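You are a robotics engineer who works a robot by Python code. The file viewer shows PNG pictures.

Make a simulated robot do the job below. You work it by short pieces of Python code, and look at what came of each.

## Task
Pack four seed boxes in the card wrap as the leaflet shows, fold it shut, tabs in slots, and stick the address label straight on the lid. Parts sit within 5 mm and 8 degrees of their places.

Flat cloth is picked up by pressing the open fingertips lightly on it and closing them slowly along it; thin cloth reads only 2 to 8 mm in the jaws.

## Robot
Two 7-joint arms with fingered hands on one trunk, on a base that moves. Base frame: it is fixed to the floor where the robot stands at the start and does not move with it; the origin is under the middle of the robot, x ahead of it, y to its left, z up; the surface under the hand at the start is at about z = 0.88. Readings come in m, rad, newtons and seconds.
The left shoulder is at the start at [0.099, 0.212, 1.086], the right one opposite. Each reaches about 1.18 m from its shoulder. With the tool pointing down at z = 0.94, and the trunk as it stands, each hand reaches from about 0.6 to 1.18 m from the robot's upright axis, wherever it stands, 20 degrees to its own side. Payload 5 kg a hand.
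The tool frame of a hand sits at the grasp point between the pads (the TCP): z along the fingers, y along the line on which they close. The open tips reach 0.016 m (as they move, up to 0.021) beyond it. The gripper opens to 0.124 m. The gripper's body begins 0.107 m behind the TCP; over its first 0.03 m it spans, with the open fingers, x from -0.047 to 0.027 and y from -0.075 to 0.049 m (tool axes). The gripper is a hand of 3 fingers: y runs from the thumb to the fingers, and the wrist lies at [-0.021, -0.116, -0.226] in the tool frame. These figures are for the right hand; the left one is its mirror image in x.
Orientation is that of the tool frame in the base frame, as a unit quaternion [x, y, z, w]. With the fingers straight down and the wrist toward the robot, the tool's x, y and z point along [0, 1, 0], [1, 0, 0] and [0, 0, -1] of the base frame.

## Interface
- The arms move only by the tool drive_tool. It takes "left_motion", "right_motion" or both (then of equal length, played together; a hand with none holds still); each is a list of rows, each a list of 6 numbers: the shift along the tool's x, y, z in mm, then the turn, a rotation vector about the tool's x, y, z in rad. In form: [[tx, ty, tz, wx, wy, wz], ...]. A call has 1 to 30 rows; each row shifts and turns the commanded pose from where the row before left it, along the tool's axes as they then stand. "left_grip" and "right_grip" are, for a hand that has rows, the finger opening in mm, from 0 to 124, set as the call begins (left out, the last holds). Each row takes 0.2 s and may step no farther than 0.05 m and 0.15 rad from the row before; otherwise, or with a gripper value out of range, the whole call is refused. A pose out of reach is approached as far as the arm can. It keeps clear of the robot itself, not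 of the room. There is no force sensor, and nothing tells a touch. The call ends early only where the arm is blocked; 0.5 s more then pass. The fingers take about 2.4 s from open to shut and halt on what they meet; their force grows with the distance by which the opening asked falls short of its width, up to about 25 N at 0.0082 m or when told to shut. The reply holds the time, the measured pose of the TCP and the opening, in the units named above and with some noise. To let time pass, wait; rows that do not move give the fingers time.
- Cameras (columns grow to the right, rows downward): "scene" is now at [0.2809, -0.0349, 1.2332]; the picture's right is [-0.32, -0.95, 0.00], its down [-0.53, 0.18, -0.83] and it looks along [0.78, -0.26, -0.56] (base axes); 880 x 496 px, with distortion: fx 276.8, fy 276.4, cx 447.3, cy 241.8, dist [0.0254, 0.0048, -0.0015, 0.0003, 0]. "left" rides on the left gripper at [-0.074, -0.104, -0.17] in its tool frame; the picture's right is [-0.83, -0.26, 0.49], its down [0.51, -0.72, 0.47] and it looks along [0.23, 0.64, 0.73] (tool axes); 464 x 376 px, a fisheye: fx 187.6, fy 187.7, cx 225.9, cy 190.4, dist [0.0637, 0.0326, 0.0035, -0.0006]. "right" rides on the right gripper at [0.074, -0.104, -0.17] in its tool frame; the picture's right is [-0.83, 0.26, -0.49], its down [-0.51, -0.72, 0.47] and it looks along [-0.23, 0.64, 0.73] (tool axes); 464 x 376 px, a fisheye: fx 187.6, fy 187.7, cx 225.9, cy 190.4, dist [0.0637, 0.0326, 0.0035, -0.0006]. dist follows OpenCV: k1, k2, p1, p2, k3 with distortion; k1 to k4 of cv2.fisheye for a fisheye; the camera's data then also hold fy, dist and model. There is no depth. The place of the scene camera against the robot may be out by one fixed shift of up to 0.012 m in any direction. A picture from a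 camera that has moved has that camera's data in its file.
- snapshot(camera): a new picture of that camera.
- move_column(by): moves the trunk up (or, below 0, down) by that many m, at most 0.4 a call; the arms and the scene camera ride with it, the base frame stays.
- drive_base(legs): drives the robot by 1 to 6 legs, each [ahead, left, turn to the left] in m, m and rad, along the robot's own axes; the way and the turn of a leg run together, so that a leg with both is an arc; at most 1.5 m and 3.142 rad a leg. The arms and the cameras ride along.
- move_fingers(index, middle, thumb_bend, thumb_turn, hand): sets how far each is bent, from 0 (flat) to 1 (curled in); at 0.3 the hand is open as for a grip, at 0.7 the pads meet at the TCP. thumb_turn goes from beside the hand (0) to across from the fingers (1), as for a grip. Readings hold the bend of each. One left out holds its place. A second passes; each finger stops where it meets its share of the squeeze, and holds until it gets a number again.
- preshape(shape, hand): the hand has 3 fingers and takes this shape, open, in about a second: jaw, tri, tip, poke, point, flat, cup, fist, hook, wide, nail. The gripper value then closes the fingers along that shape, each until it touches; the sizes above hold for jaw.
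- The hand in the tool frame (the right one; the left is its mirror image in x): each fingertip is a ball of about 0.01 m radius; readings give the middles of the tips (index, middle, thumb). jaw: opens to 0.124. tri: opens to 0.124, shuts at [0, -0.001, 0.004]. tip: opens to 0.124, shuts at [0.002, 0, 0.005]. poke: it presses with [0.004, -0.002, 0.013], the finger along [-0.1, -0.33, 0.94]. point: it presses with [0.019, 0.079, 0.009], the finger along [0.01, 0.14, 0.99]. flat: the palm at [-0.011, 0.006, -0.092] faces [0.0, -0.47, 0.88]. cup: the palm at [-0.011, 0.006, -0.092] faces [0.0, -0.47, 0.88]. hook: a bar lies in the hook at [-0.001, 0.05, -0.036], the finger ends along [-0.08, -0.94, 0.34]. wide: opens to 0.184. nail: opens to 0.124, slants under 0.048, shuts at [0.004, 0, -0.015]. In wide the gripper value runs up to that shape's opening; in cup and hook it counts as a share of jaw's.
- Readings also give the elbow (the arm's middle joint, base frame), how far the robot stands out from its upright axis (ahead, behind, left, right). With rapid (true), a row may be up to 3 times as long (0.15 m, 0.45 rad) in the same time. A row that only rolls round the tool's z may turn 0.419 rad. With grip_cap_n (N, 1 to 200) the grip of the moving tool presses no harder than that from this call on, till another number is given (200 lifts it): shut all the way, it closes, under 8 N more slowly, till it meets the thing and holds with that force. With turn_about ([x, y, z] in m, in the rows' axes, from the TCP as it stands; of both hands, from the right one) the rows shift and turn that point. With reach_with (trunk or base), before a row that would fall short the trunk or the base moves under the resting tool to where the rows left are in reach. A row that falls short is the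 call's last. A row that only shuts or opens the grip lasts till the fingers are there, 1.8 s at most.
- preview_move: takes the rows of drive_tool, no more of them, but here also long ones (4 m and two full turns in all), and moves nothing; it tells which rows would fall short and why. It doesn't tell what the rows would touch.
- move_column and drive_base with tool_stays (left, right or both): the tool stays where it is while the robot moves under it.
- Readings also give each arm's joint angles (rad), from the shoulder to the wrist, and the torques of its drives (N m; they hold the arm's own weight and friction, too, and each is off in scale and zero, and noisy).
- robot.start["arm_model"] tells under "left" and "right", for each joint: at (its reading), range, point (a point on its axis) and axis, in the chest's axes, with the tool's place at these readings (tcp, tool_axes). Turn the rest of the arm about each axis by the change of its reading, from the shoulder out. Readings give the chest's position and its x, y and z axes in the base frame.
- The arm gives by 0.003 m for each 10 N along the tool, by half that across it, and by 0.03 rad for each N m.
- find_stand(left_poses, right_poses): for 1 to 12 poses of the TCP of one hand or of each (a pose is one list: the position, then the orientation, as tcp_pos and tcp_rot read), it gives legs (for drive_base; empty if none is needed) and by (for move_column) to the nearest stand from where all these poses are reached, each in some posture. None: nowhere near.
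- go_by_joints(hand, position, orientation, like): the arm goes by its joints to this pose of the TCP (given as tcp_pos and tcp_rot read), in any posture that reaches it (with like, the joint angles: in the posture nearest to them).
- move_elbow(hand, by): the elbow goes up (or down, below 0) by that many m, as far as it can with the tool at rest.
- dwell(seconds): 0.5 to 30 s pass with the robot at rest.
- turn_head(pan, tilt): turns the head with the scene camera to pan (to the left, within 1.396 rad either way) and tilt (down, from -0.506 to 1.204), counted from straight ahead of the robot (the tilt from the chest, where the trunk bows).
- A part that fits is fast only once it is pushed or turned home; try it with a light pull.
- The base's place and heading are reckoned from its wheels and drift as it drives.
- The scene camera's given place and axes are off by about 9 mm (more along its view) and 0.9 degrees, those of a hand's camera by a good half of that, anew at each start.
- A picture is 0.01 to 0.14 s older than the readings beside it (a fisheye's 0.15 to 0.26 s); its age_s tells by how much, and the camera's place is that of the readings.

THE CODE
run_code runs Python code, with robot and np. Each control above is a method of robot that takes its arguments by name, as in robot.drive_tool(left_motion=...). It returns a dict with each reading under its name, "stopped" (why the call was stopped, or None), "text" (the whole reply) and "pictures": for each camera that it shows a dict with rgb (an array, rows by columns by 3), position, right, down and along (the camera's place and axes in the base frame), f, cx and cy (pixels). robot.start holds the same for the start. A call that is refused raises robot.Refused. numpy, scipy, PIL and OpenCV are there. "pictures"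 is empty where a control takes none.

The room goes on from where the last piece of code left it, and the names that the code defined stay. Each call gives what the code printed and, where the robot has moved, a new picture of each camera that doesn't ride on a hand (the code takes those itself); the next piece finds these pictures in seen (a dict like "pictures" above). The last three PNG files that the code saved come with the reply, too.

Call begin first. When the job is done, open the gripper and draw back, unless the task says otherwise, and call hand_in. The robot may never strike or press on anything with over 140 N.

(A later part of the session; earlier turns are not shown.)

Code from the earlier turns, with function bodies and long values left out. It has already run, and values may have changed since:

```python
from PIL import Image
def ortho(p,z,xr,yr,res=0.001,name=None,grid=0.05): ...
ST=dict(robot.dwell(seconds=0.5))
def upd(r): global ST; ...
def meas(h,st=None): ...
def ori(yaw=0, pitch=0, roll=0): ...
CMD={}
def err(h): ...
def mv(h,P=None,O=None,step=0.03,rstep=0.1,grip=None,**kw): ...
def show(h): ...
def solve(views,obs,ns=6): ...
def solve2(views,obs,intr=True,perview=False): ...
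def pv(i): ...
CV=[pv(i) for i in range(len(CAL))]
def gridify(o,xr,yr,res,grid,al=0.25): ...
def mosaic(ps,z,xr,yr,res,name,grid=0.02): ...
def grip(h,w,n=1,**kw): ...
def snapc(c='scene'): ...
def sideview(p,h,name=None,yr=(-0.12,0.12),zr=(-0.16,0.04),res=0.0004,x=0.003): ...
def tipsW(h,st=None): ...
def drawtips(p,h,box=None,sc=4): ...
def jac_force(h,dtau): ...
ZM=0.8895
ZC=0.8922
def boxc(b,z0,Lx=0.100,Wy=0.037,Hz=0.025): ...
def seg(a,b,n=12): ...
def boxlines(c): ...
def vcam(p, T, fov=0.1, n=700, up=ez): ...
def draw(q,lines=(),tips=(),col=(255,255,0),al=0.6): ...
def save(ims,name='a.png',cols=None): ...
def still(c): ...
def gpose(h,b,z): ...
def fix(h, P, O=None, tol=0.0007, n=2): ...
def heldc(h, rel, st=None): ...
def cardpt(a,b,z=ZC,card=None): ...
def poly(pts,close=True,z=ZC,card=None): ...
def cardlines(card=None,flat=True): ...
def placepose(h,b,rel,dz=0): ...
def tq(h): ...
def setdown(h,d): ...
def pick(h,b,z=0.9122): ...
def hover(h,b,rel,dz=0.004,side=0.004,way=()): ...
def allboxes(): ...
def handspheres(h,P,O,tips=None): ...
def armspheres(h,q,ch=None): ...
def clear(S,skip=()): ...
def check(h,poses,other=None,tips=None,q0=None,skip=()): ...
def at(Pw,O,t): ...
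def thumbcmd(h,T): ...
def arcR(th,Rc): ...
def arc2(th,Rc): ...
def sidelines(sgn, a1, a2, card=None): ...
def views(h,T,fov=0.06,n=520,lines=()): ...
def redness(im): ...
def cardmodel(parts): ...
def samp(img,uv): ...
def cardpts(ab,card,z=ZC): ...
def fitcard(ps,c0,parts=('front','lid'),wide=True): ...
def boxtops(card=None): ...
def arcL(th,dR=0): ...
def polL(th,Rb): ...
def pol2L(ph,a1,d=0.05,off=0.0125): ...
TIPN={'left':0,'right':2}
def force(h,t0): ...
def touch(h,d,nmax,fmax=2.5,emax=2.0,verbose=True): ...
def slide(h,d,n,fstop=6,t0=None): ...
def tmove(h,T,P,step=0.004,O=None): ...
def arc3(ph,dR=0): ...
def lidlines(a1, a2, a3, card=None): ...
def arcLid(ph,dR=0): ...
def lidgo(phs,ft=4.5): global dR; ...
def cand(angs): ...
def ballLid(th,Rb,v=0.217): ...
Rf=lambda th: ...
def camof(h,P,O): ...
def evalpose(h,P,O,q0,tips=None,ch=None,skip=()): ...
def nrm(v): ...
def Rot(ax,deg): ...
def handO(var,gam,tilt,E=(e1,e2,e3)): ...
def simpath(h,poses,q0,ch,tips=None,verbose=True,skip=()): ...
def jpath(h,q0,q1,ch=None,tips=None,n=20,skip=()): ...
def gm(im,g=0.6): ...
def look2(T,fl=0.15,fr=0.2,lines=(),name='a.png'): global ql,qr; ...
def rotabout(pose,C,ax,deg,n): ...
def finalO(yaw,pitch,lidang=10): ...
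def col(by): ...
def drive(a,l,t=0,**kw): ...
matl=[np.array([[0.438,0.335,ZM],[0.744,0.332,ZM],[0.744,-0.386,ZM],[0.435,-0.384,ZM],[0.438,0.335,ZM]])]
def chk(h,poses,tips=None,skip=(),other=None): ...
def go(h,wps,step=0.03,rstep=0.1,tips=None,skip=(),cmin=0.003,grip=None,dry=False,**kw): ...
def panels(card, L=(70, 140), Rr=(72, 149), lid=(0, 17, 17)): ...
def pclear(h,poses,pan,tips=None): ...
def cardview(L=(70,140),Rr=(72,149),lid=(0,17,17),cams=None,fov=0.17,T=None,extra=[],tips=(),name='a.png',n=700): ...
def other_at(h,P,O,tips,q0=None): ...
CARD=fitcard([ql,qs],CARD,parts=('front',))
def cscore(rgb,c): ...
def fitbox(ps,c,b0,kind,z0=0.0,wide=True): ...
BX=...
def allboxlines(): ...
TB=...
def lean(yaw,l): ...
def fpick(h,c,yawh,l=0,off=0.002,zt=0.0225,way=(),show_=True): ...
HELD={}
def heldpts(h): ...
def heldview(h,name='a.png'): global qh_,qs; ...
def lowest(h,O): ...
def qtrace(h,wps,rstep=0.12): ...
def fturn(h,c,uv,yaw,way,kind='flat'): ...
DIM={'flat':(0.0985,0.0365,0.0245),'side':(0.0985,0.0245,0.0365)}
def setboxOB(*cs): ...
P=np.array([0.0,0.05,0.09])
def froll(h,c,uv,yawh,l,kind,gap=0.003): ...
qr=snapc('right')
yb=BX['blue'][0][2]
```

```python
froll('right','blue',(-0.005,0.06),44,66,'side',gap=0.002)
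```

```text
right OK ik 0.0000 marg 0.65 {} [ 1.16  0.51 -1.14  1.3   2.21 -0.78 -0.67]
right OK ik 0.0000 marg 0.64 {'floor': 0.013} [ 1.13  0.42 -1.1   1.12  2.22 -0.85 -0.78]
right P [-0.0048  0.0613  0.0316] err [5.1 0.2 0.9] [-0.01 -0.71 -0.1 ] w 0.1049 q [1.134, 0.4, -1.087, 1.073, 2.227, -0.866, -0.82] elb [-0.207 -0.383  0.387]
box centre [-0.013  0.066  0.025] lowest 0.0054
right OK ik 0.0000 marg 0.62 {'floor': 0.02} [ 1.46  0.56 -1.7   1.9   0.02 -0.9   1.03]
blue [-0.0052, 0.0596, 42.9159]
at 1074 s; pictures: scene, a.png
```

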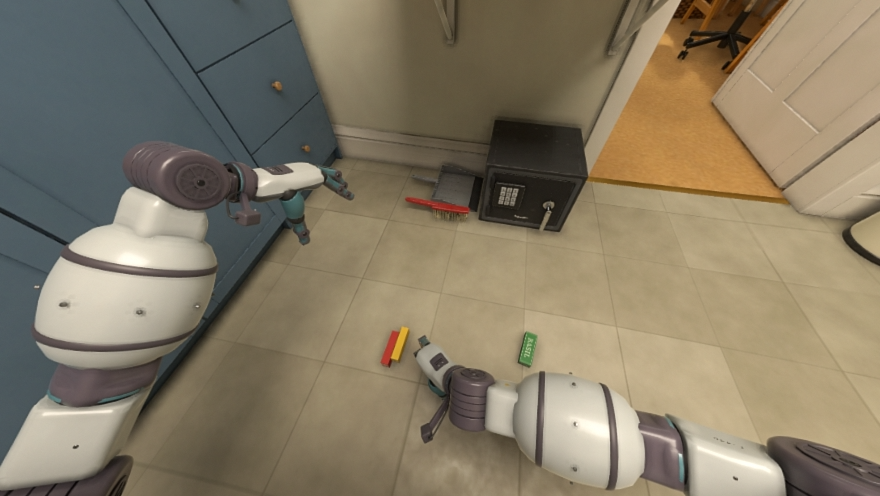

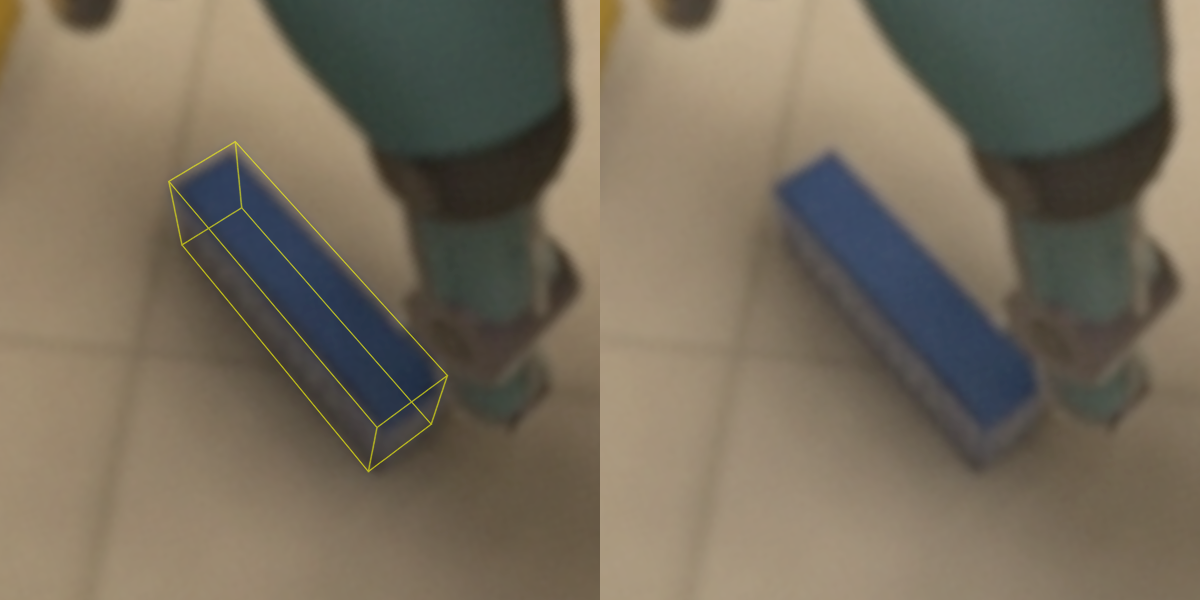

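```python
fpick('right','blue',43,-8,0.003,show_=False)
assert 0.088<ST['right_gripper_width']<0.108
froll('right','blue',(-0.005,0.06),52,60,'flat',gap=0.002)
```

```text
right OK ik 0.0000 marg 0.61 {} [ 1.41  0.52 -1.68  1.9  -0.09 -1.04  0.99]
refit [-0.0078, 0.0584, 43.1478]
right OK ik 0.0002 marg 0.63 {'floor': 0.011} [ 1.34  0.48 -1.68  1.74 -0.18 -0.93  1.03]
right P [-0.0099  0.0608  0.0273] err [ 5.3 -0.7 -1.2] [-0.06 -0.47  0.  ] w 0.1161 q [1.346, 0.482, -1.681, 1.73, -0.185, -0.927, 1.037] elb [-0.149 -0.415  0.427]
width 0.0978 [[0.0087, 0.0591, 0.0047], [-0.0158, 0.0593, 0.0049], [-0.0002, -0.0572, 0.0041]]
after lift 0.0981
right OK ik 0.0000 marg 0.64 {} [ 1.28  0.51 -1.28  1.31  2.17 -0.78 -0.67]
right OK ik 0.0000 marg 0.69 {'floor': 0.015} [ 1.23  0.43 -1.23  1.14  2.17 -0.84 -0.78]
right P [-0.0052  0.059   0.0278] err [ 4.6 -0.9 -1.3] [-0.06 -0.73 -0.04] w 0.0971 q [1.229, 0.41, -1.213, 1.089, 2.173, -0.862, -0.817] elb [-0.177 -0.386  0.402]
box centre [-0.01   0.064  0.021] lowest 0.0028
right OK ik 0.0000 marg 0.63 {'floor': 0.02} [ 1.51  0.57 -1.73  1.88  0.1  -0.8   0.89]
blue [-0.0074, 0.0633, 52.651]
at 1102 s; pictures: scene, a.png
```

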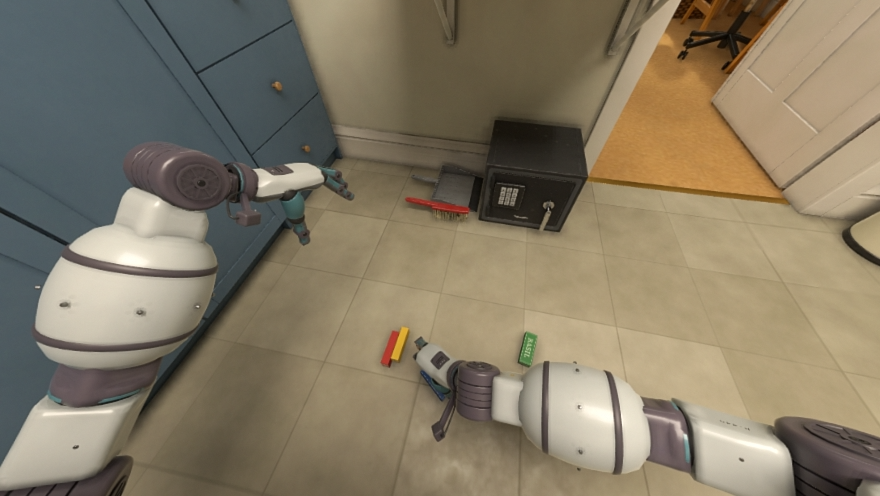

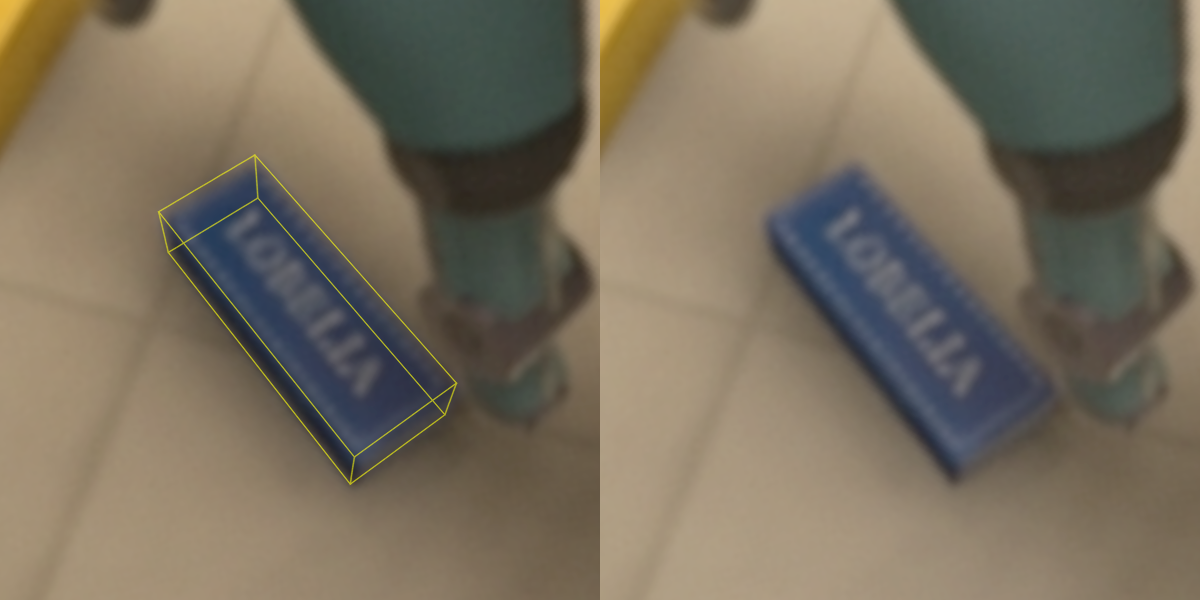

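```python
import os,glob
print(glob.glob('*.png'))
cands=[]
def walk(k,v,dep=0):
    if isinstance(v,dict) and 'rgb' in v and 'position' in v and v.get('model')!=None and v['rgb'].shape[1] in (464,880):
        t=v.get('st',{}); cands.append((k,v,t.get('time') if t else None))
    elif dep<2 and isinstance(v,dict) and len(v)<60:
        for kk,vv in v.items(): walk(f'{k}[{kk!r}]',vv,dep+1)
    elif dep<2 and isinstance(v,(list,tuple)) and len(v)<60:
        for i,vv in enumerate(v): walk(f'{k}[{i}]',vv,dep+1)
for k,v in list(globals().items()):
    if k not in('cands',): walk(k,v)
for k,v,t in cands: print(k,t,np.round(v['position'],2),v['rgb'].shape[1],round(float(np.linalg.norm(np.array(v['position'])-[0.87,-0.02,1.05])),2))
```

```text
['r.png', 'leaf.png', 'a.png', 'top.png', 'c.png', 'l.png', 'card.png', 'b.png']
seen['scene'] None [-0.17  0.05  0.91] 880 1.05
s['pictures']['scene'] None [ 0.28 -0.03  1.23] 880 0.62
s['pictures']['right'] None [ 0.53 -0.51  1.37] 464 0.67
s['pictures']['left'] None [0.72 0.04 1.28] 464 0.28
p None [ 0.28 -0.03  1.23] 880 0.62
p0 None [ 0.28 -0.03  1.23] 880 0.62
pa None [0.2  0.11 1.23] 880 0.71
pb None [ 0.2  -0.11  1.23] 880 0.7
p1 None [ 0.29 -0.03  1.27] 880 0.62
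lv[0] None [ 0.24 -0.1   1.27] 880 0.67
lv[1] None [ 0.24 -0.1   1.27] 880 0.68
lv[2] None [ 0.23 -0.11  1.28] 880 0.69
lv[3] None [ 0.21 -0.11  1.28] 880 0.7
lv[4] None [0.28 0.05 1.28] 880 0.63
lv[5] None [0.29 0.04 1.27] 880 0.63
lv[6] None [0.28 0.06 1.28] 880 0.64
lv[7] None [0.27 0.07 1.28] 880 0.64
near[0] None [0.27 0.   1.21] 880 0.62
near[1] None [ 0.27 -0.02  1.21] 880 0.62
near[2] None [ 0.29 -0.    1.26] 880 0.61
near[3] None [ 0.26 -0.06  1.22] 880 0.63
near[4] None [0.27 0.06 1.23] 880 0.63
near[5] None [ 0.26 -0.07  1.23] 880 0.64
qa 713.9 [0.32 0.29 0.21] 464 1.05
qb 678.1 [-0.21  0.19  1.42] 880 1.16
CAL[0] 53.2 [0.44 0.09 1.22] 464 0.47
CAL[1] 53.2 [0.01 0.07 1.38] 880 0.92
CAL[2] 55.0 [0.46 0.22 1.19] 464 0.5
CAL[3] 57.0 [0.39 0.19 1.15] 464 0.53
CAL[4] 59.5 [0.56 0.11 1.16] 464 0.36
CAL[5] 62.3 [0.44 0.33 1.13] 464 0.56
CAL[6] 64.7 [0.52 0.04 1.19] 464 0.38
CAL[7] 66.7 [0.52 0.12 1.21] 464 0.41
CAL[8] 68.9 [0.33 0.15 1.11] 464 0.57
CAL[9] 70.9 [0.49 0.25 1.14] 464 0.47
CAL[10] 76.0 [ 0.42 -0.23  1.21] 464 0.52
CAL[11] 77.9 [ 0.52 -0.35  1.2 ] 464 0.5
CAL[12] 79.7 [ 0.45 -0.39  1.15] 464 0.57
CAL[13] 82.3 [ 0.52 -0.09  1.22] 464 0.4
CAL[14] 84.3 [0.42 0.03 1.19] 464 0.48
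CAL[15] 86.2 [0.39 0.03 1.15] 464 0.49
CAL[16] 88.8 [0.57 0.15 1.18] 464 0.37
CAL[17] 91.1 [0.5  0.06 1.21] 464 0.42
CAL[18] 93.4 [0.34 0.07 1.11] 464 0.55
CAL[19] 97.5 [0.01 0.07 1.37] 880 0.92
CAL[20] 98.8 [0.01 0.12 1.38] 880 0.94
CAL[21] 100.5 [-0.    0.02  1.36] 880 0.93
CAL[22] 101.8 [-0.01  0.07  1.34] 880 0.93
CAL[23] 103.5 [0.03 0.07 1.43] 880 0.93
Rr[0] 76.0 [ 0.42 -0.23  1.21] 464 0.52
Rr[1] 77.9 [ 0.52 -0.35  1.2 ] 464 0.5
Rr[2] 79.7 [ 0.45 -0.39  1.15] 464 0.57
Rr[3] 82.3 [ 0.52 -0.09  1.22] 464 0.4
Rr[4] 84.3 [0.42 0.03 1.19] 464 0.48
Rr[5] 86.2 [0.39 0.03 1.15] 464 0.49
Rr[6] 88.8 [0.57 0.15 1.18] 464 0.37
Rr[7] 91.1 [0.5  0.06 1.21] 464 0.42
Rr[8] 93.4 [0.34 0.07 1.11] 464 0.55
F[0]['ref'] 55.0 [0.46 0.22 1.19] 464 0.5
F[1]['ref'] 55.0 [0.46 0.22 1.19] 464 0.5
F[2]['ref'] 55.0 [0.46 0.22 1.19] 464 0.5
F[3]['ref'] 55.0 [0.46 0.22 1.19] 464 0.5
F[4]['ref'] 55.0 [0.46 0.22 1.19] 464 0.5
F[5]['ref'] 55.0 [0.46 0.22 1.19] 464 0.5
F[6]['ref'] 55.0 [0.46 0.22 1.19] 464 0.5
F[7]['ref'] 55.0 [0.46 0.22 1.19] 464 0.5
F[8]['ref'] 55.0 [0.46 0.22 1.19] 464 0.5
F[9]['ref'] 55.0 [0.46 0.22 1.19] 464 0.5
F[10]['ref'] 55.0 [0.46 0.22 1.19] 464 0.5
F[11]['ref'] 55.0 [0.46 0.22 1.19] 464 0.5
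F[12]['ref'] 55.0 [0.46 0.22 1.19] 464 0.5
F[13]['ref'] 88.8 [0.57 0.15 1.18] 464 0.37
F[14]['ref'] 88.8 [0.57 0.15 1.18] 464 0.37
F[15]['ref'] 76.0 [ 0.42 -0.23  1.21] 464 0.52
F[16]['ref'] 76.0 [ 0.42 -0.23  1.21] 464 0.52
F[17]['ref'] 55.0 [0.46 0.22 1.19] 464 0.5
F[18]['ref'] 76.0 [ 0.42 -0.23  1.21] 464 0.52
F[19]['ref'] 76.0 [ 0.42 -0.23  1.21] 464 0.52
F[20]['ref'] 76.0 [ 0.42 -0.23  1.21] 464 0.52
F[21]['ref'] 76.0 [ 0.42 -0.23  1.21] 464 0.52
F[22]['ref'] 55.0 [0.46 0.22 1.19] 464 0.5
F[23]['ref'] 55.0 [0.46 0.22 1.19] 464 0.5
F[24]['ref'] 55.0 [0.46 0.22 1.19] 464 0.5
F[25]['ref'] 82.3 [ 0.52 -0.09  1.22] 464 0.4
F[26]['ref'] 82.3 [ 0.52 -0.09  1.22] 464 0.4
F[27]['ref'] 82.3 [ 0.52 -0.09  1.22] 464 0.4
F[28]['ref'] 82.3 [ 0.52 -0.09  1.22] 464 0.4
F[29]['ref'] 82.3 [ 0.52 -0.09  1.22] 464 0.4
F[30]['ref'] 82.3 [ 0.52 -0.09  1.22] 464 0.4
ob[0][0] 53.2 [0.44 0.09 1.22] 464 0.47
ob[1][0] 76.0 [ 0.42 -0.23  1.21] 464 0.52
ref 82.3 [ 0.52 -0.09  1.22] 464 0.4
CV[0] 53.2 [0.45 0.09 1.22] 464 0.46
CV[1] 53.2 [0.02 0.07 1.37] 880 0.91
CV[2] 55.0 [0.46 0.22 1.18] 464 0.49
CV[3] 57.0 [0.4  0.18 1.15] 464 0.52
CV[4] 59.5 [0.56 0.11 1.15] 464 0.35
CV[5] 62.3 [0.45 0.32 1.12] 464 0.55
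CV[6] 64.7 [0.53 0.04 1.18] 464 0.37
CV[7] 66.7 [0.53 0.12 1.21] 464 0.4
CV[8] 68.9 [0.34 0.15 1.11] 464 0.56
CV[9] 70.9 [0.5  0.25 1.14] 464 0.46
CV[10] 76.0 [ 0.41 -0.22  1.22] 464 0.53
CV[11] 77.9 [ 0.51 -0.34  1.21] 464 0.51
CV[12] 79.7 [ 0.44 -0.39  1.15] 464 0.57
CV[13] 82.3 [ 0.52 -0.08  1.22] 464 0.4
CV[14] 84.3 [0.41 0.03 1.19] 464 0.48
CV[15] 86.2 [0.39 0.03 1.15] 464 0.5
CV[16] 88.8 [0.57 0.16 1.19] 464 0.38
CV[17] 91.1 [0.49 0.06 1.22] 464 0.42
CV[18] 93.4 [0.33 0.08 1.11] 464 0.55
CV[19] 97.5 [0.02 0.07 1.37] 880 0.91
CV[20] 98.8 [0.01 0.12 1.38] 880 0.93
CV[21] 100.5 [0.   0.02 1.36] 880 0.92
CV[22] 101.8 [-0.01  0.07  1.33] 880 0.93
CV[23] 103.5 [0.04 0.07 1.43] 880 0.92
Lc[0] 53.2 [0.45 0.09 1.22] 464 0.46
Lc[1] 55.0 [0.46 0.22 1.18] 464 0.49
Lc[2] 57.0 [0.4  0.18 1.15] 464 0.52
Lc[3] 59.5 [0.56 0.11 1.15] 464 0.35
Lc[4] 62.3 [0.45 0.32 1.12] 464 0.55
Lc[5] 64.7 [0.53 0.04 1.18] 464 0.37
Lc[6] 66.7 [0.53 0.12 1.21] 464 0.4
Lc[7] 68.9 [0.34 0.15 1.11] 464 0.56
Lc[8] 70.9 [0.5  0.25 1.14] 464 0.46
Sc[0] 53.2 [0.02 0.07 1.37] 880 0.91
Sc[1] 97.5 [0.02 0.07 1.37] 880 0.91
Sc[2] 98.8 [0.01 0.12 1.38] 880 0.93
Sc[3] 100.5 [0.   0.02 1.36] 880 0.92
Sc[4] 101.8 [-0.01  0.07  1.33] 880 0.93
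Sc[5] 103.5 [0.04 0.07 1.43] 880 0.92
HV[0] 660.0 [-0.12  0.07  1.4 ] 880 1.05
HV[1] 662.3 [-0.12  0.07  1.4 ] 880 1.05
HV[2] 665.0 [-0.12  0.07  1.4 ] 880 1.05
HV[3] 667.4 [-0.12  0.07  1.4 ] 880 1.05
qs 1059.5 [-0.17  0.    0.9 ] 880 1.05
q2 241.4 [ 0.55 -0.33  1.13] 464 0.45
ql 912.9 [0.36 0.21 1.2 ] 464 0.58
qr 1052.1 [-0.14  0.05  0.27] 464 1.28
fa 703.8 [0.01 0.22 0.39] 464 1.11
fb 710.3 [0.14 0.22 0.39] 464 1.01
fc 713.9 [0.32 0.29 0.21] 464 1.05
qh_ 1059.5 [-0.19  0.07  0.22] 464 1.35
at 1102 s; pictures: none, as the robot has not moved
```

View leaf.png

```text
The path leaf.png is not an absolute path, it should start with `/`. Maybe you meant /leaf.png?
```

```python
print(os.getcwd())
Image.open('leaf.png').save('a.png'); print(Image.open('leaf.png').size)
save([ortho(CV[10],0.914,(0.42,0.62),(-0.4,0.02),0.0004,None,0)],'b.png')
```

```text
/workdir/runs/start0
(1350, 1020)
at 1102 s; pictures: a.png, b.png
```

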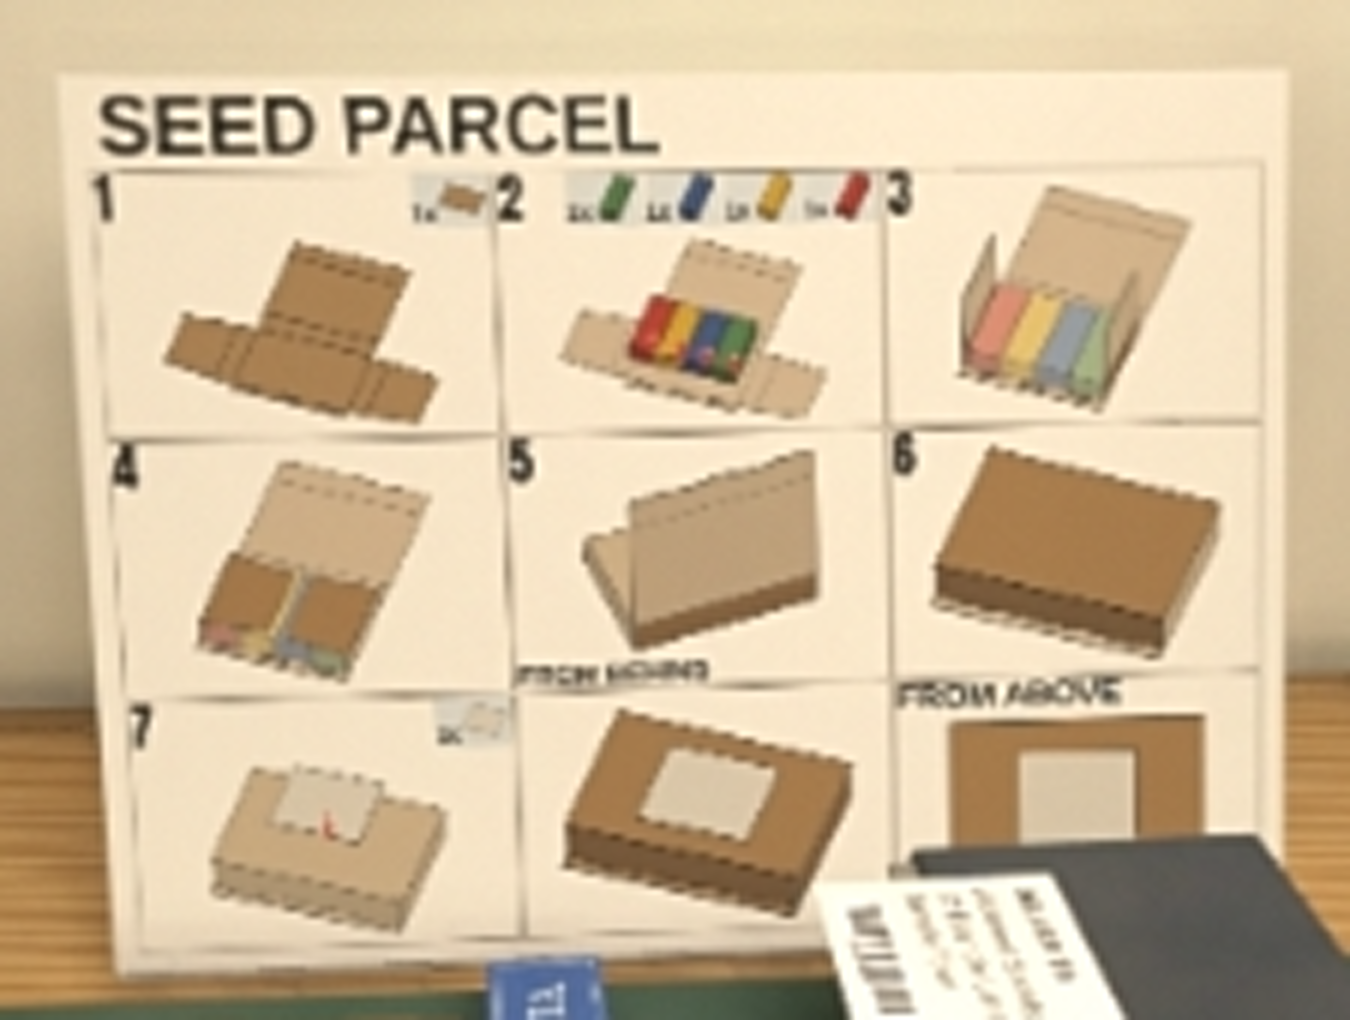

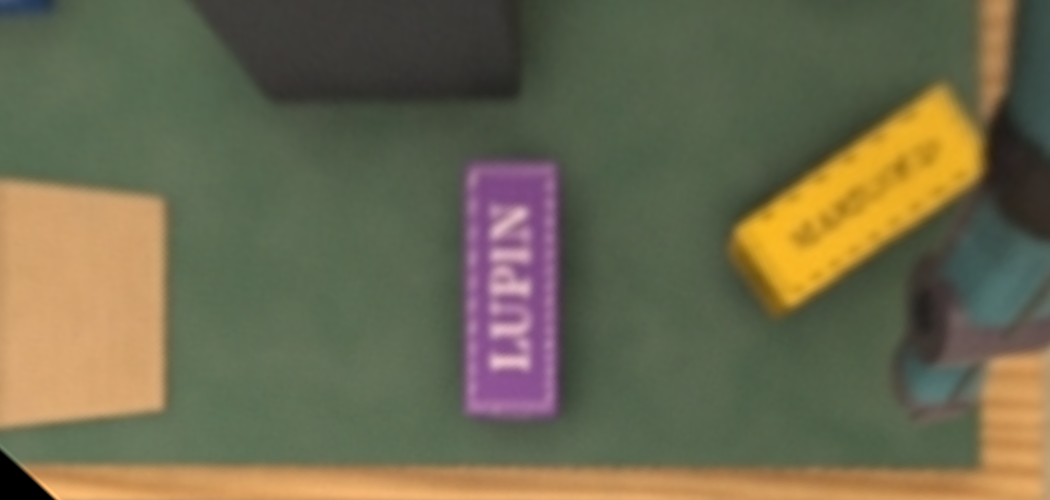

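```python
setboxOB('yellow','red')
BX['green']=([0.1438,-0.2018,-11.8],'flat')
fpick('right','green',-11.8,0,0.003,way=[([0.08,-0.08,0.14],ori(15,5))])
go('right',[([0.18,-0.28,0.35],ori(5,10))])
b=BX['blue'][0]
for y in (52.6,-127.4):
    wps=[([0.15,0.25,0.25],ori(y*0.5)),([b[0],b[1],0.095],ori(y)),([b[0],b[1],0.023],ori(y))]
    qtrace('left',wps); go('left',wps,tips=TB['left'],dry=True)
```

```text
right OK ik 0.0000 marg 0.53 {} [ 1.29  0.78 -1.3   1.79 -0.   -1.11  1.54]
refit [0.1389, -0.2015, -11.6407]
right OK ik 0.0002 marg 0.73 {'floor': 0.006} [ 1.24  0.72 -1.31  1.64 -0.09 -1.02  1.6 ]
right P [ 0.1395 -0.1993  0.0245] err [ 4.5 -1.1  2.3] [ 0.17 -0.48  0.05] w 0.1178 q [1.248, 0.717, -1.318, 1.632, -0.096, -1.007, 1.604] elb [-0.197 -0.514  0.466]
width 0.0982 [[0.0077, 0.0605, 0.0047], [-0.0156, 0.0604, 0.0042], [0.0001, -0.0563, 0.0034]]
after lift 0.0979
right OK ik 0.0000 marg 0.30 {} [ 1.5   1.2  -1.22  2.21  0.24 -0.96  1.25]
min|q6| 1.12 err 0.0000 marg 0.13 [ 0.43 -0.25 -0.22  1.7  -0.96 -1.12  1.32]
left OK ik 0.0000 marg 0.13 {'floor': 0.007} [ 0.43 -0.25 -0.22  1.7  -0.96 -1.12  1.32]
min|q6| 1.30 err 0.0000 marg 0.40 [ 0.96  0.43 -0.71  1.51  1.08 -1.41 -1.73]
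left OK ik 0.0000 marg 0.40 {'floor': 0.007} [ 0.96  0.43 -0.71  1.51  1.08 -1.41 -1.73]
at 1113 s; pictures: scene, a.png
```

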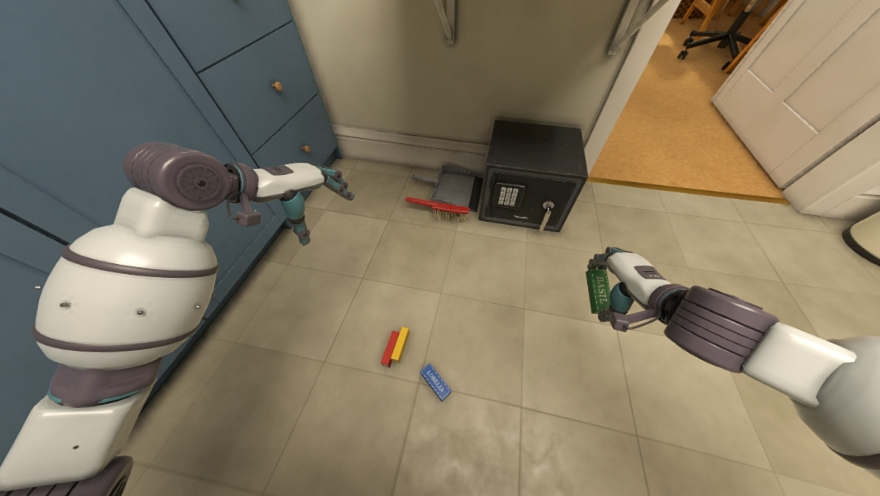

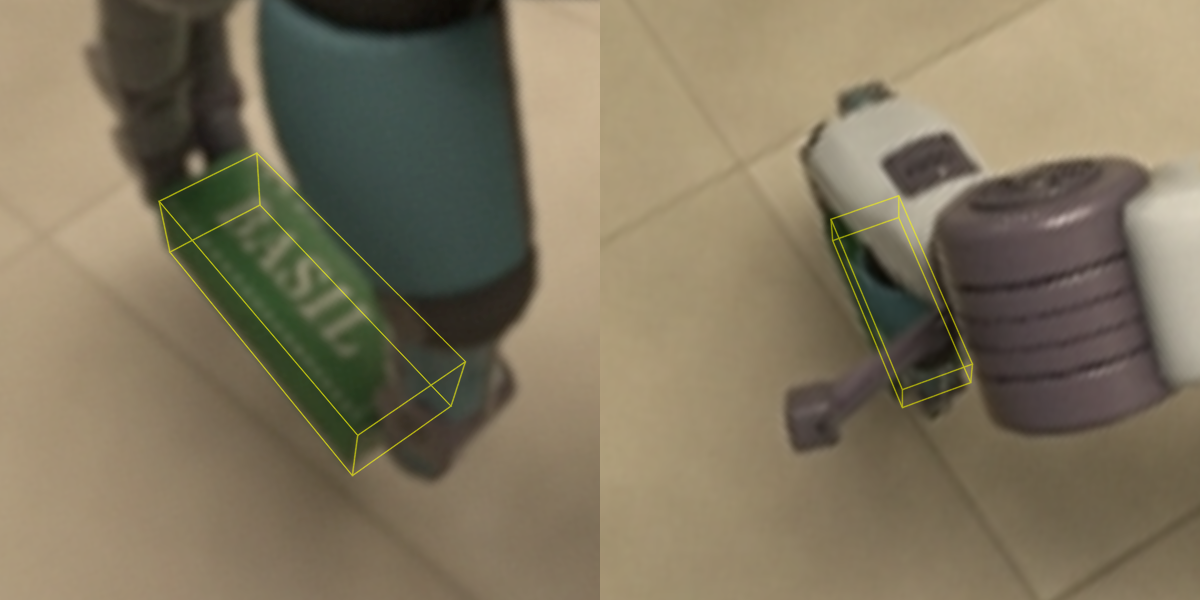

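```python
BX['blue']=([b[0],b[1],-127.4],'flat')
fpick('left','blue',-127.4,0,0.003,way=[([0.15,0.25,0.25],ori(-64))])
```

```text
left OK ik 0.0000 marg 0.40 {} [ 0.96  0.48 -0.68  1.69  1.1  -1.5  -1.61]
refit [-0.0083, 0.0647, -127.3479]
left OK ik 0.0002 marg 0.52 {'floor': 0.006} [ 0.96  0.44 -0.7   1.51  1.08 -1.41 -1.74]
left P [-0.0107  0.0639  0.0231] err [-2.3 -4.5  1.3] [-0.11  0.02  0.05] w 0.1178 q [0.953, 0.429, -0.696, 1.518, 1.075, -1.417, -1.731] elb [-0.277  0.377  0.375]
width 0.097 [[-0.0084, 0.0584, 0.0047], [0.0156, 0.0603, 0.0049], [-0.0002, -0.0574, 0.0035]]
after lift 0.097
at 1123 s; pictures: scene, a.png
```

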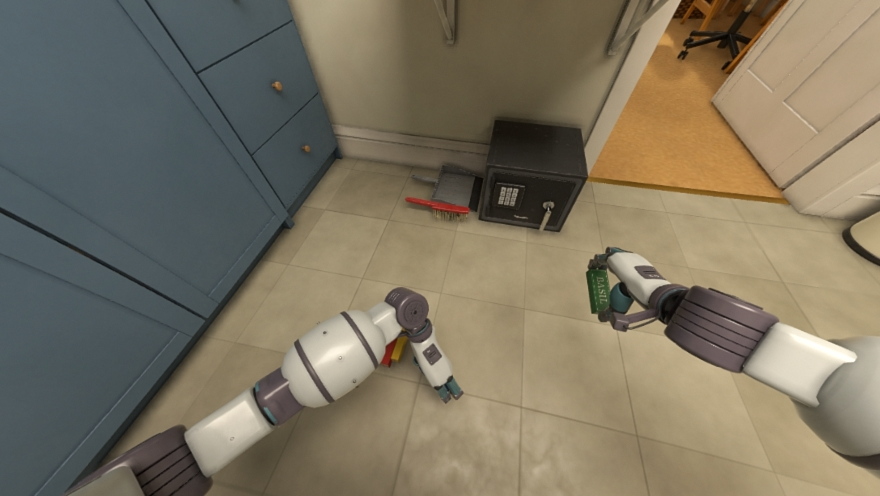

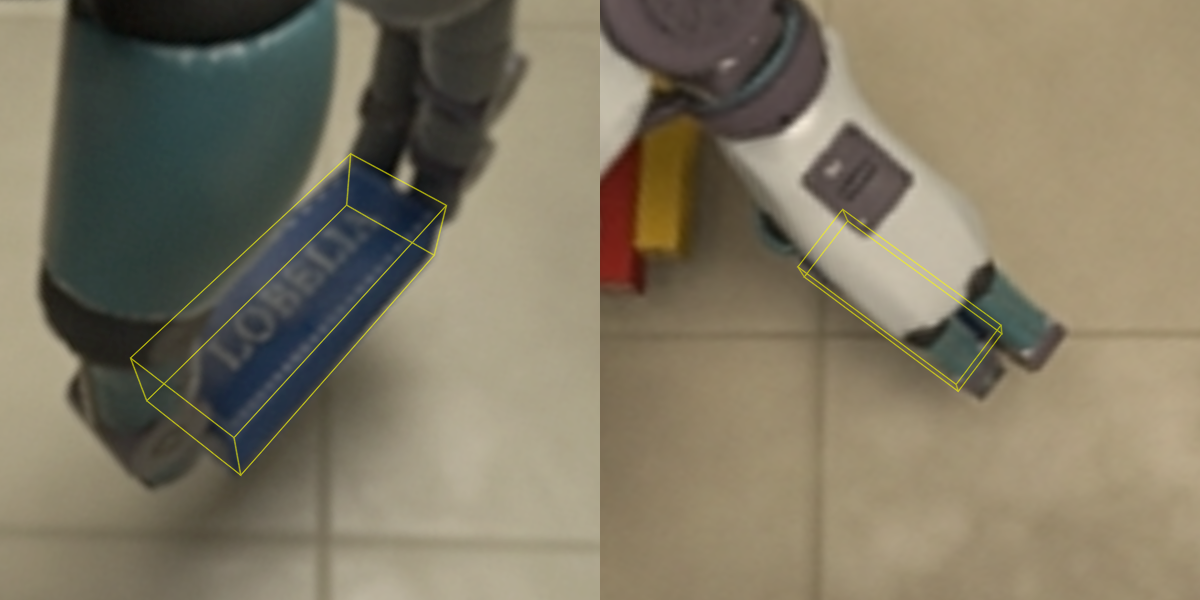

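```python
def widths(): print('widths',ST['left_gripper_width'],ST['right_gripper_width'])
go('left',[([0.1,0.15,0.2],ori(-70,5)),([0.2,0.12,0.42],ori(-15,10))],rstep=0.1)
go('right',[([0.21,-0.24,0.42],ori(10,10))])
col(0.21); col(0.214); widths()
upd(robot.turn_head(pan=0.15,tilt=0.75))
go('left',[([0.21,0.12,1.06],ori(-15,15))]); go('right',[([0.22,-0.24,1.08],ori(10,15))])
drive(0.28,0.06); widths()
qs=snapc(); save([draw(vcam(qs,[0.59,0.0,ZM],0.5,1000),matl+cardlines(CARD,False))],'a.png')
```

```text
left OK ik 0.0000 marg 0.26 {} [ 0.93  0.19 -0.15  2.26  0.23 -1.49  0.04]
right OK ik 0.0000 marg 0.28 {} [ 1.65  1.15 -1.19  2.23  0.44 -1.02  1.1 ]
col None [-0.21, 0.353] [-0.433 -0.012  1.035] [0.2   0.12  0.628] [ 0.212 -0.24   0.63 ]
col None [-0.424, 0.139] [-0.476 -0.013  1.239] [0.2   0.118 0.843] [ 0.212 -0.24   0.844]
widths 0.0948 0.0978
left OK ik 0.0000 marg 0.28 {} [ 1.13  0.31 -0.23  2.13  0.43 -1.73  0.24]
right OK ik 0.0000 marg 0.41 {} [ 1.24  0.71 -0.38  2.1   0.69 -1.54  0.5 ]
drive None [-0.25   0.049  0.   ] -0.005 [0.487 0.179 1.062] [ 0.495 -0.184  1.083]
widths 0.0954 0.0979
at 1143 s; pictures: scene, a.png
```

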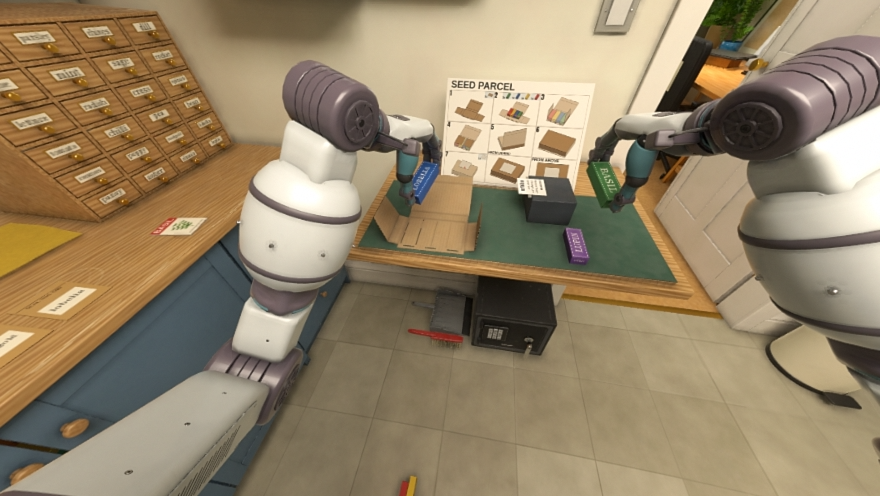

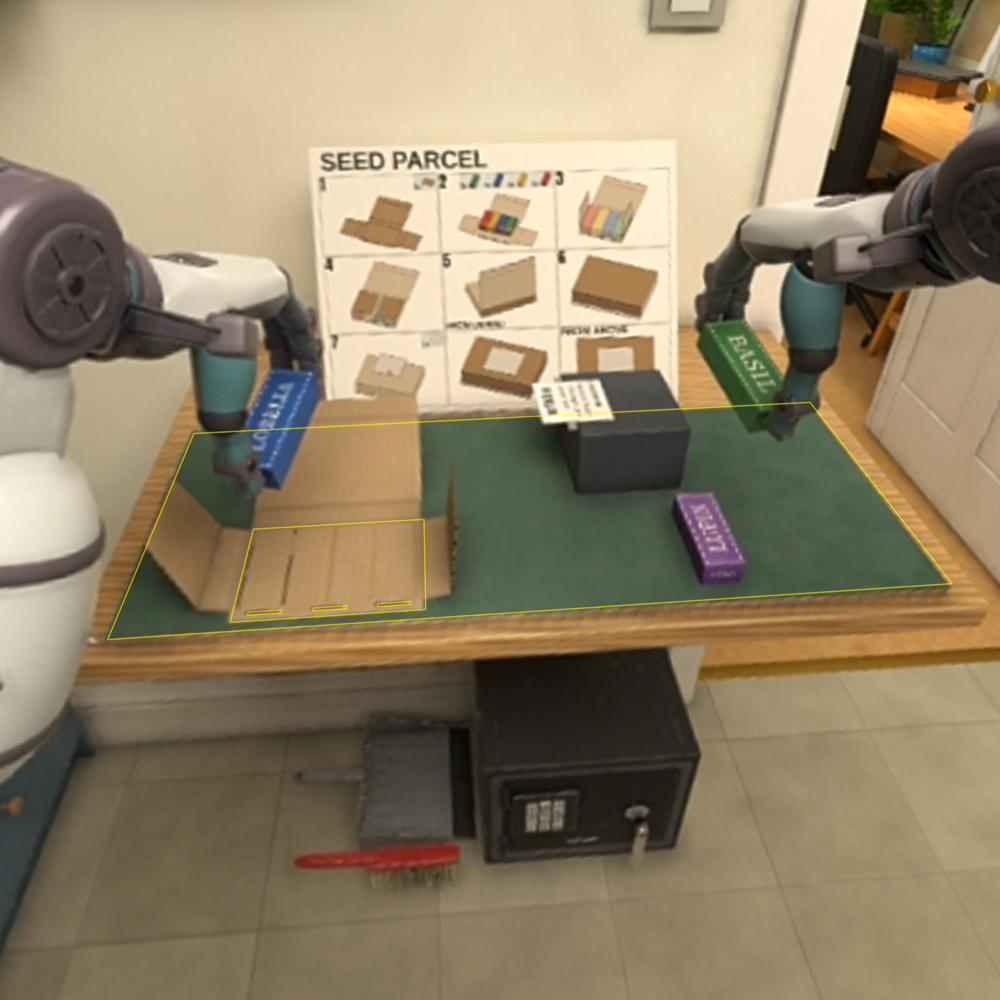

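```python
setboxOB()
upd(robot.move_elbow(hand='left',by=0.15)); upd(robot.move_elbow(hand='right',by=0.08))
go('left',[([0.53,0.33,1.06],ori(-35,15))])
DIM={'flat':(0.099,0.037,0.025),'side':(0.099,0.025,0.037)}
BB={'red':0.0563,'yellow':0.0188,'blue':-0.0188,'green':-0.0563}
def boxpose(h,b,dz):
    # hand pose that puts the held box (flat) at b with its bottom dz above the card
    rel=HELD[h]; ax=rel[0]-rel[3]; ax=ax*np.sign(ax[1]); yo=np.degrees(np.arctan2(ax[0],ax[1]))
    O=ori(b[2]-yo); bot=rel[4:].mean(0)
    return np.array([b[0],b[1],ZC+dz])-O@bot,O
bt=[*cardpt(0,BB['green'])[:2],CARD[2]]
P,O=boxpose('right',bt,0.09)
go('right',[([0.50,0.0,1.06],ori(5,5)),(P,O)]); fix('right',P,n=1)
qr=still('right'); ql=snapc('left'); qs=snapc()
CARD=fitcard([qr,ql],CARD,parts=('front',),wide=True); print(CARD,fitcard([qr],CARD,parts=('front',),wide=False),fitcard([ql],CARD,parts=('front',),wide=False))
cardview(cams=(ql,qr,qs),L=(15,70),Rr=(15,80),n=560,T=cardpt(0,-0.02,0.92),fov=0.15,extra=boxlines(heldpts('right')))
```

```text
left OK ik 0.0000 marg 0.40 {} [ 1.36  1.02 -0.6   1.85  1.31 -1.08  0.  ]
right OK ik 0.0000 marg 0.21 {} [ 1.56  0.3  -0.96  1.81  0.53 -1.8   1.02]
[0.5093, 0.1592, -0.2541] [0.5098, 0.1596, -0.0823] [0.509, 0.1582, -0.1639]
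at 1151 s; pictures: scene, a.png
```

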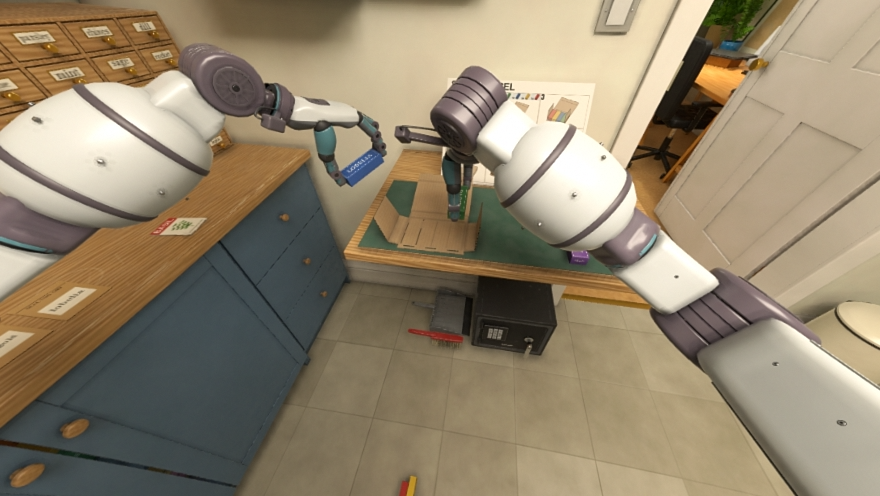

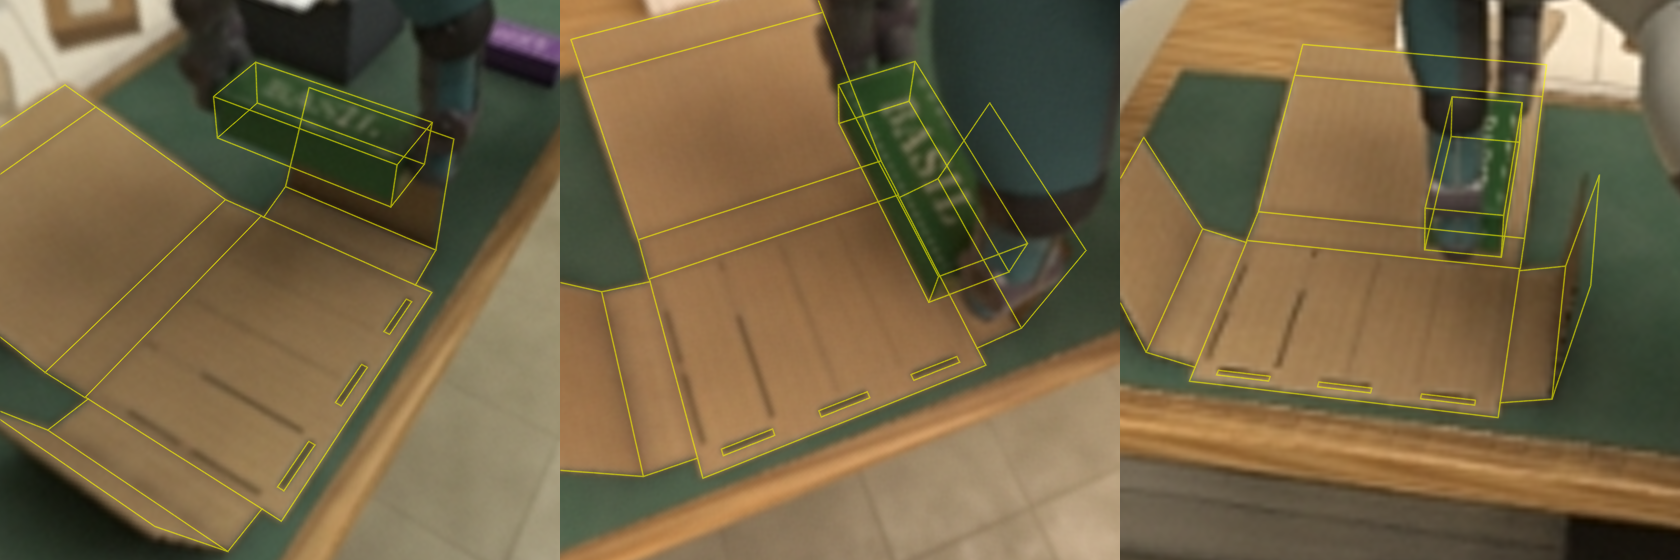

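```python
def slotlines(c):
    b=BB[c]; return [poly([(-0.0495,b-0.0185),(0.0495,b-0.0185),(0.0495,b+0.0185),(-0.0495,b+0.0185)])]
def hoverb(h,c,side=0.0,dz=0.005):
    global ql,qr,qs
    bt=[*cardpt(0,BB[c]+side)[:2],CARD[2]]; P,O=boxpose(h,bt,dz)
    e=meas(h)[0]-CMD[h][0]
    go(h,[(P+[0,0,0.03]-e,O)],step=0.015); fix(h,P+[0,0,0.03],n=2,tol=0.0008)
    go(h,[(CMD[h][0]-[0,0,0.03],O)],step=0.008); show(h)
    qh=still(h); qo=snapc('left' if h=='right' else 'right'); qs=snapc()
    C=heldpts(h); print('bottom',C[4:].mean(0).round(4),np.round(bt,4))
    T=cardpt(0,BB[c],0.905)
    save([gm(draw(vcam(x,T,0.085,560),boxlines(C)+cardlines(CARD,False)),0.85) for x in (qo,qh,qs)],'a.png')
    return qh,qo
qh,qo=hoverb('right','green')
```

```text
right OK ik 0.0002 marg 0.22 {} [ 1.5   0.31 -1.    1.81  0.48 -1.73  1.04]
right OK ik 0.0001 marg 0.28 {'table': 0.018} [ 1.47  0.32 -1.02  1.8   0.46 -1.69  1.05]
right P [0.5072 0.1053 0.922 ] err [ 0.1 -0.7 -1.4] [-0.02  0.16 -0.1 ] w 0.0964 q [1.468, 0.316, -1.018, 1.794, 0.452, -1.698, 1.044] elb [ 0.214 -0.29   0.987]
bottom [0.5091 0.1027 0.8981] [ 0.5091  0.1029 -0.2541]
at 1155 s; pictures: scene, a.png
```

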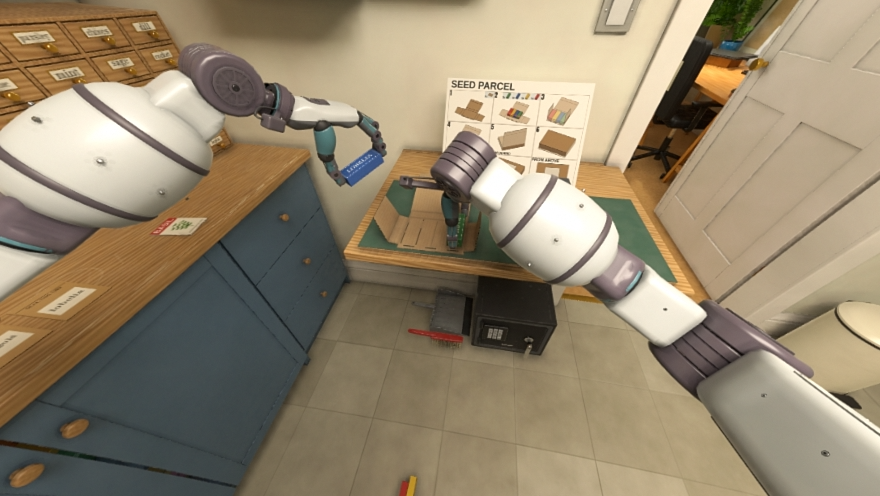

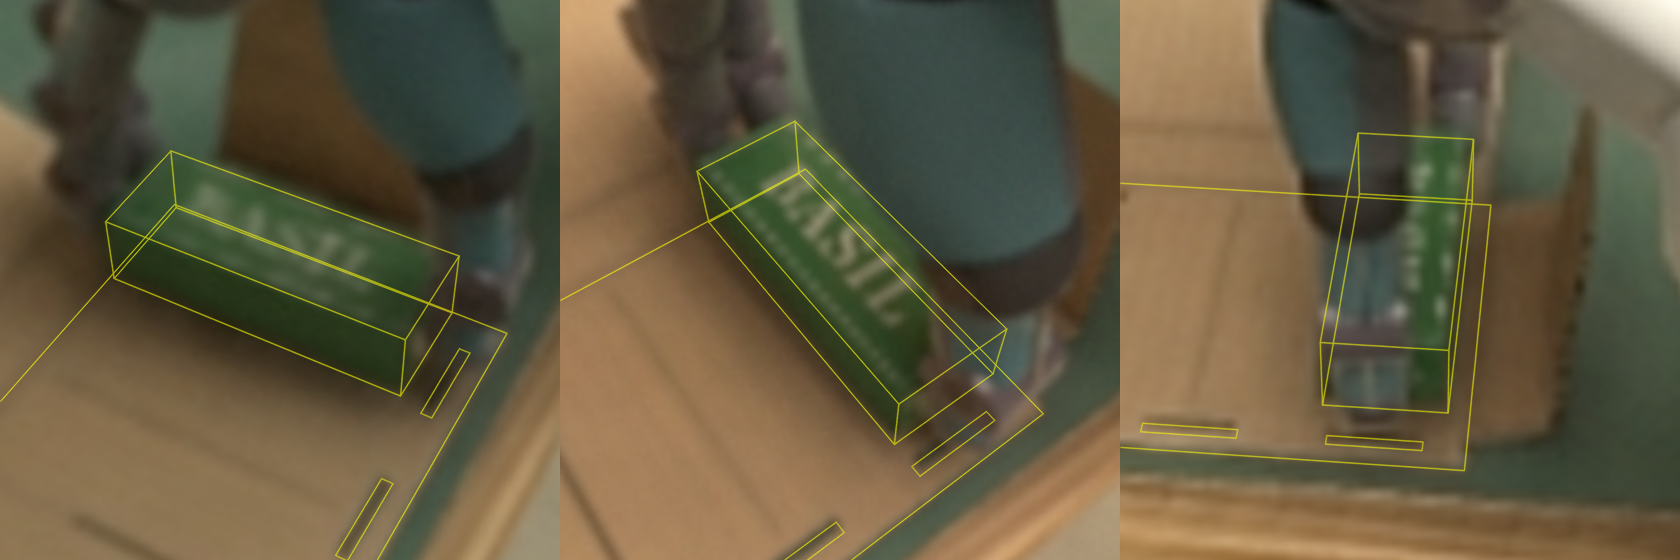

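```python
def setrel(h,c,dzmax=0.011):
    t0=tq(h); e0=err(h)[0]; TIPN[h]=2
    mv(h,CMD[h][0]+[0,0,-0.004]); 
    for k in range(6):
        mv(h,CMD[h][0]+[0,0,-0.0015]); f=force(h,t0); z=heldpts(h)[4:,2].mean()-ZC
        print('bottom %.4f'%z,'e',np.round(err(h)[0]-e0,1),'F',f.round(1))
        if (f[2]>2.0 and z<0.001) or z<-0.003: break
    grip(h,114); grip(h,None,1)
    go(h,[(CMD[h][0]+[0,0,0.03],CMD[h][1])],step=0.008,cmin=-0.01)
    go(h,[(CMD[h][0]+[0,0,0.08],CMD[h][1])],step=0.02)
def boxcheck(cs,cams,name='a.png'):
    L=cardlines(CARD,False)
    for c in cs:
        b=fitbox(cams,c,[*cardpt(0,BB[c])[:2],CARD[2]],'flat',z0=ZC,wide=False); BX[c]=(b,'flat')
        t=np.radians(CARD[2]); d=np.array(b[:2])-CARD[:2]
        print(c,'da %.1f db %.1f dyaw %.1f'%(1000*(d[0]*np.cos(t)+d[1]*np.sin(t)),1000*(-d[0]*np.sin(t)+d[1]*np.cos(t)-BB[c]),b[2]-CARD[2]))
        L+=boxlines(boxc([*cardpt(0,BB[c])[:2],CARD[2]],ZC,*DIM['flat']))[:4]
    save([gm(draw(vcam(x,cardpt(0,0,0.905),0.11,700),L),0.85) for x in cams],name)
setrel('right','green')
qr=still('right'); ql=snapc('left')
CARD=fitcard([qr,ql],CARD,parts=('front',),wide=False); print(CARD)
boxcheck(['green'],[ql,qr])
```

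```text
bottom -0.0006 e [ 0.2  0.6 -1. ] F [-0.2 -0.6 -0.2]
bottom -0.0009 e [1.  0.9 0.2] F [-0.2 -0.2  0.1]
bottom -0.0021 e [1.4 0.8 0.5] F [-0.2 -0.6  3.1]
right OK ik 0.0001 marg 0.28 {'table': 0.015} [ 1.49  0.31 -1.    1.8   0.47 -1.73  1.04]
right OK ik 0.0000 marg 0.18 {} [ 1.59  0.28 -0.95  1.81  0.55 -1.83  1.02]
[0.5086, 0.1595, -0.13]
green da -2.2 db -1.2 dyaw 0.4
at 1163 s; pictures: scene, a.png
```

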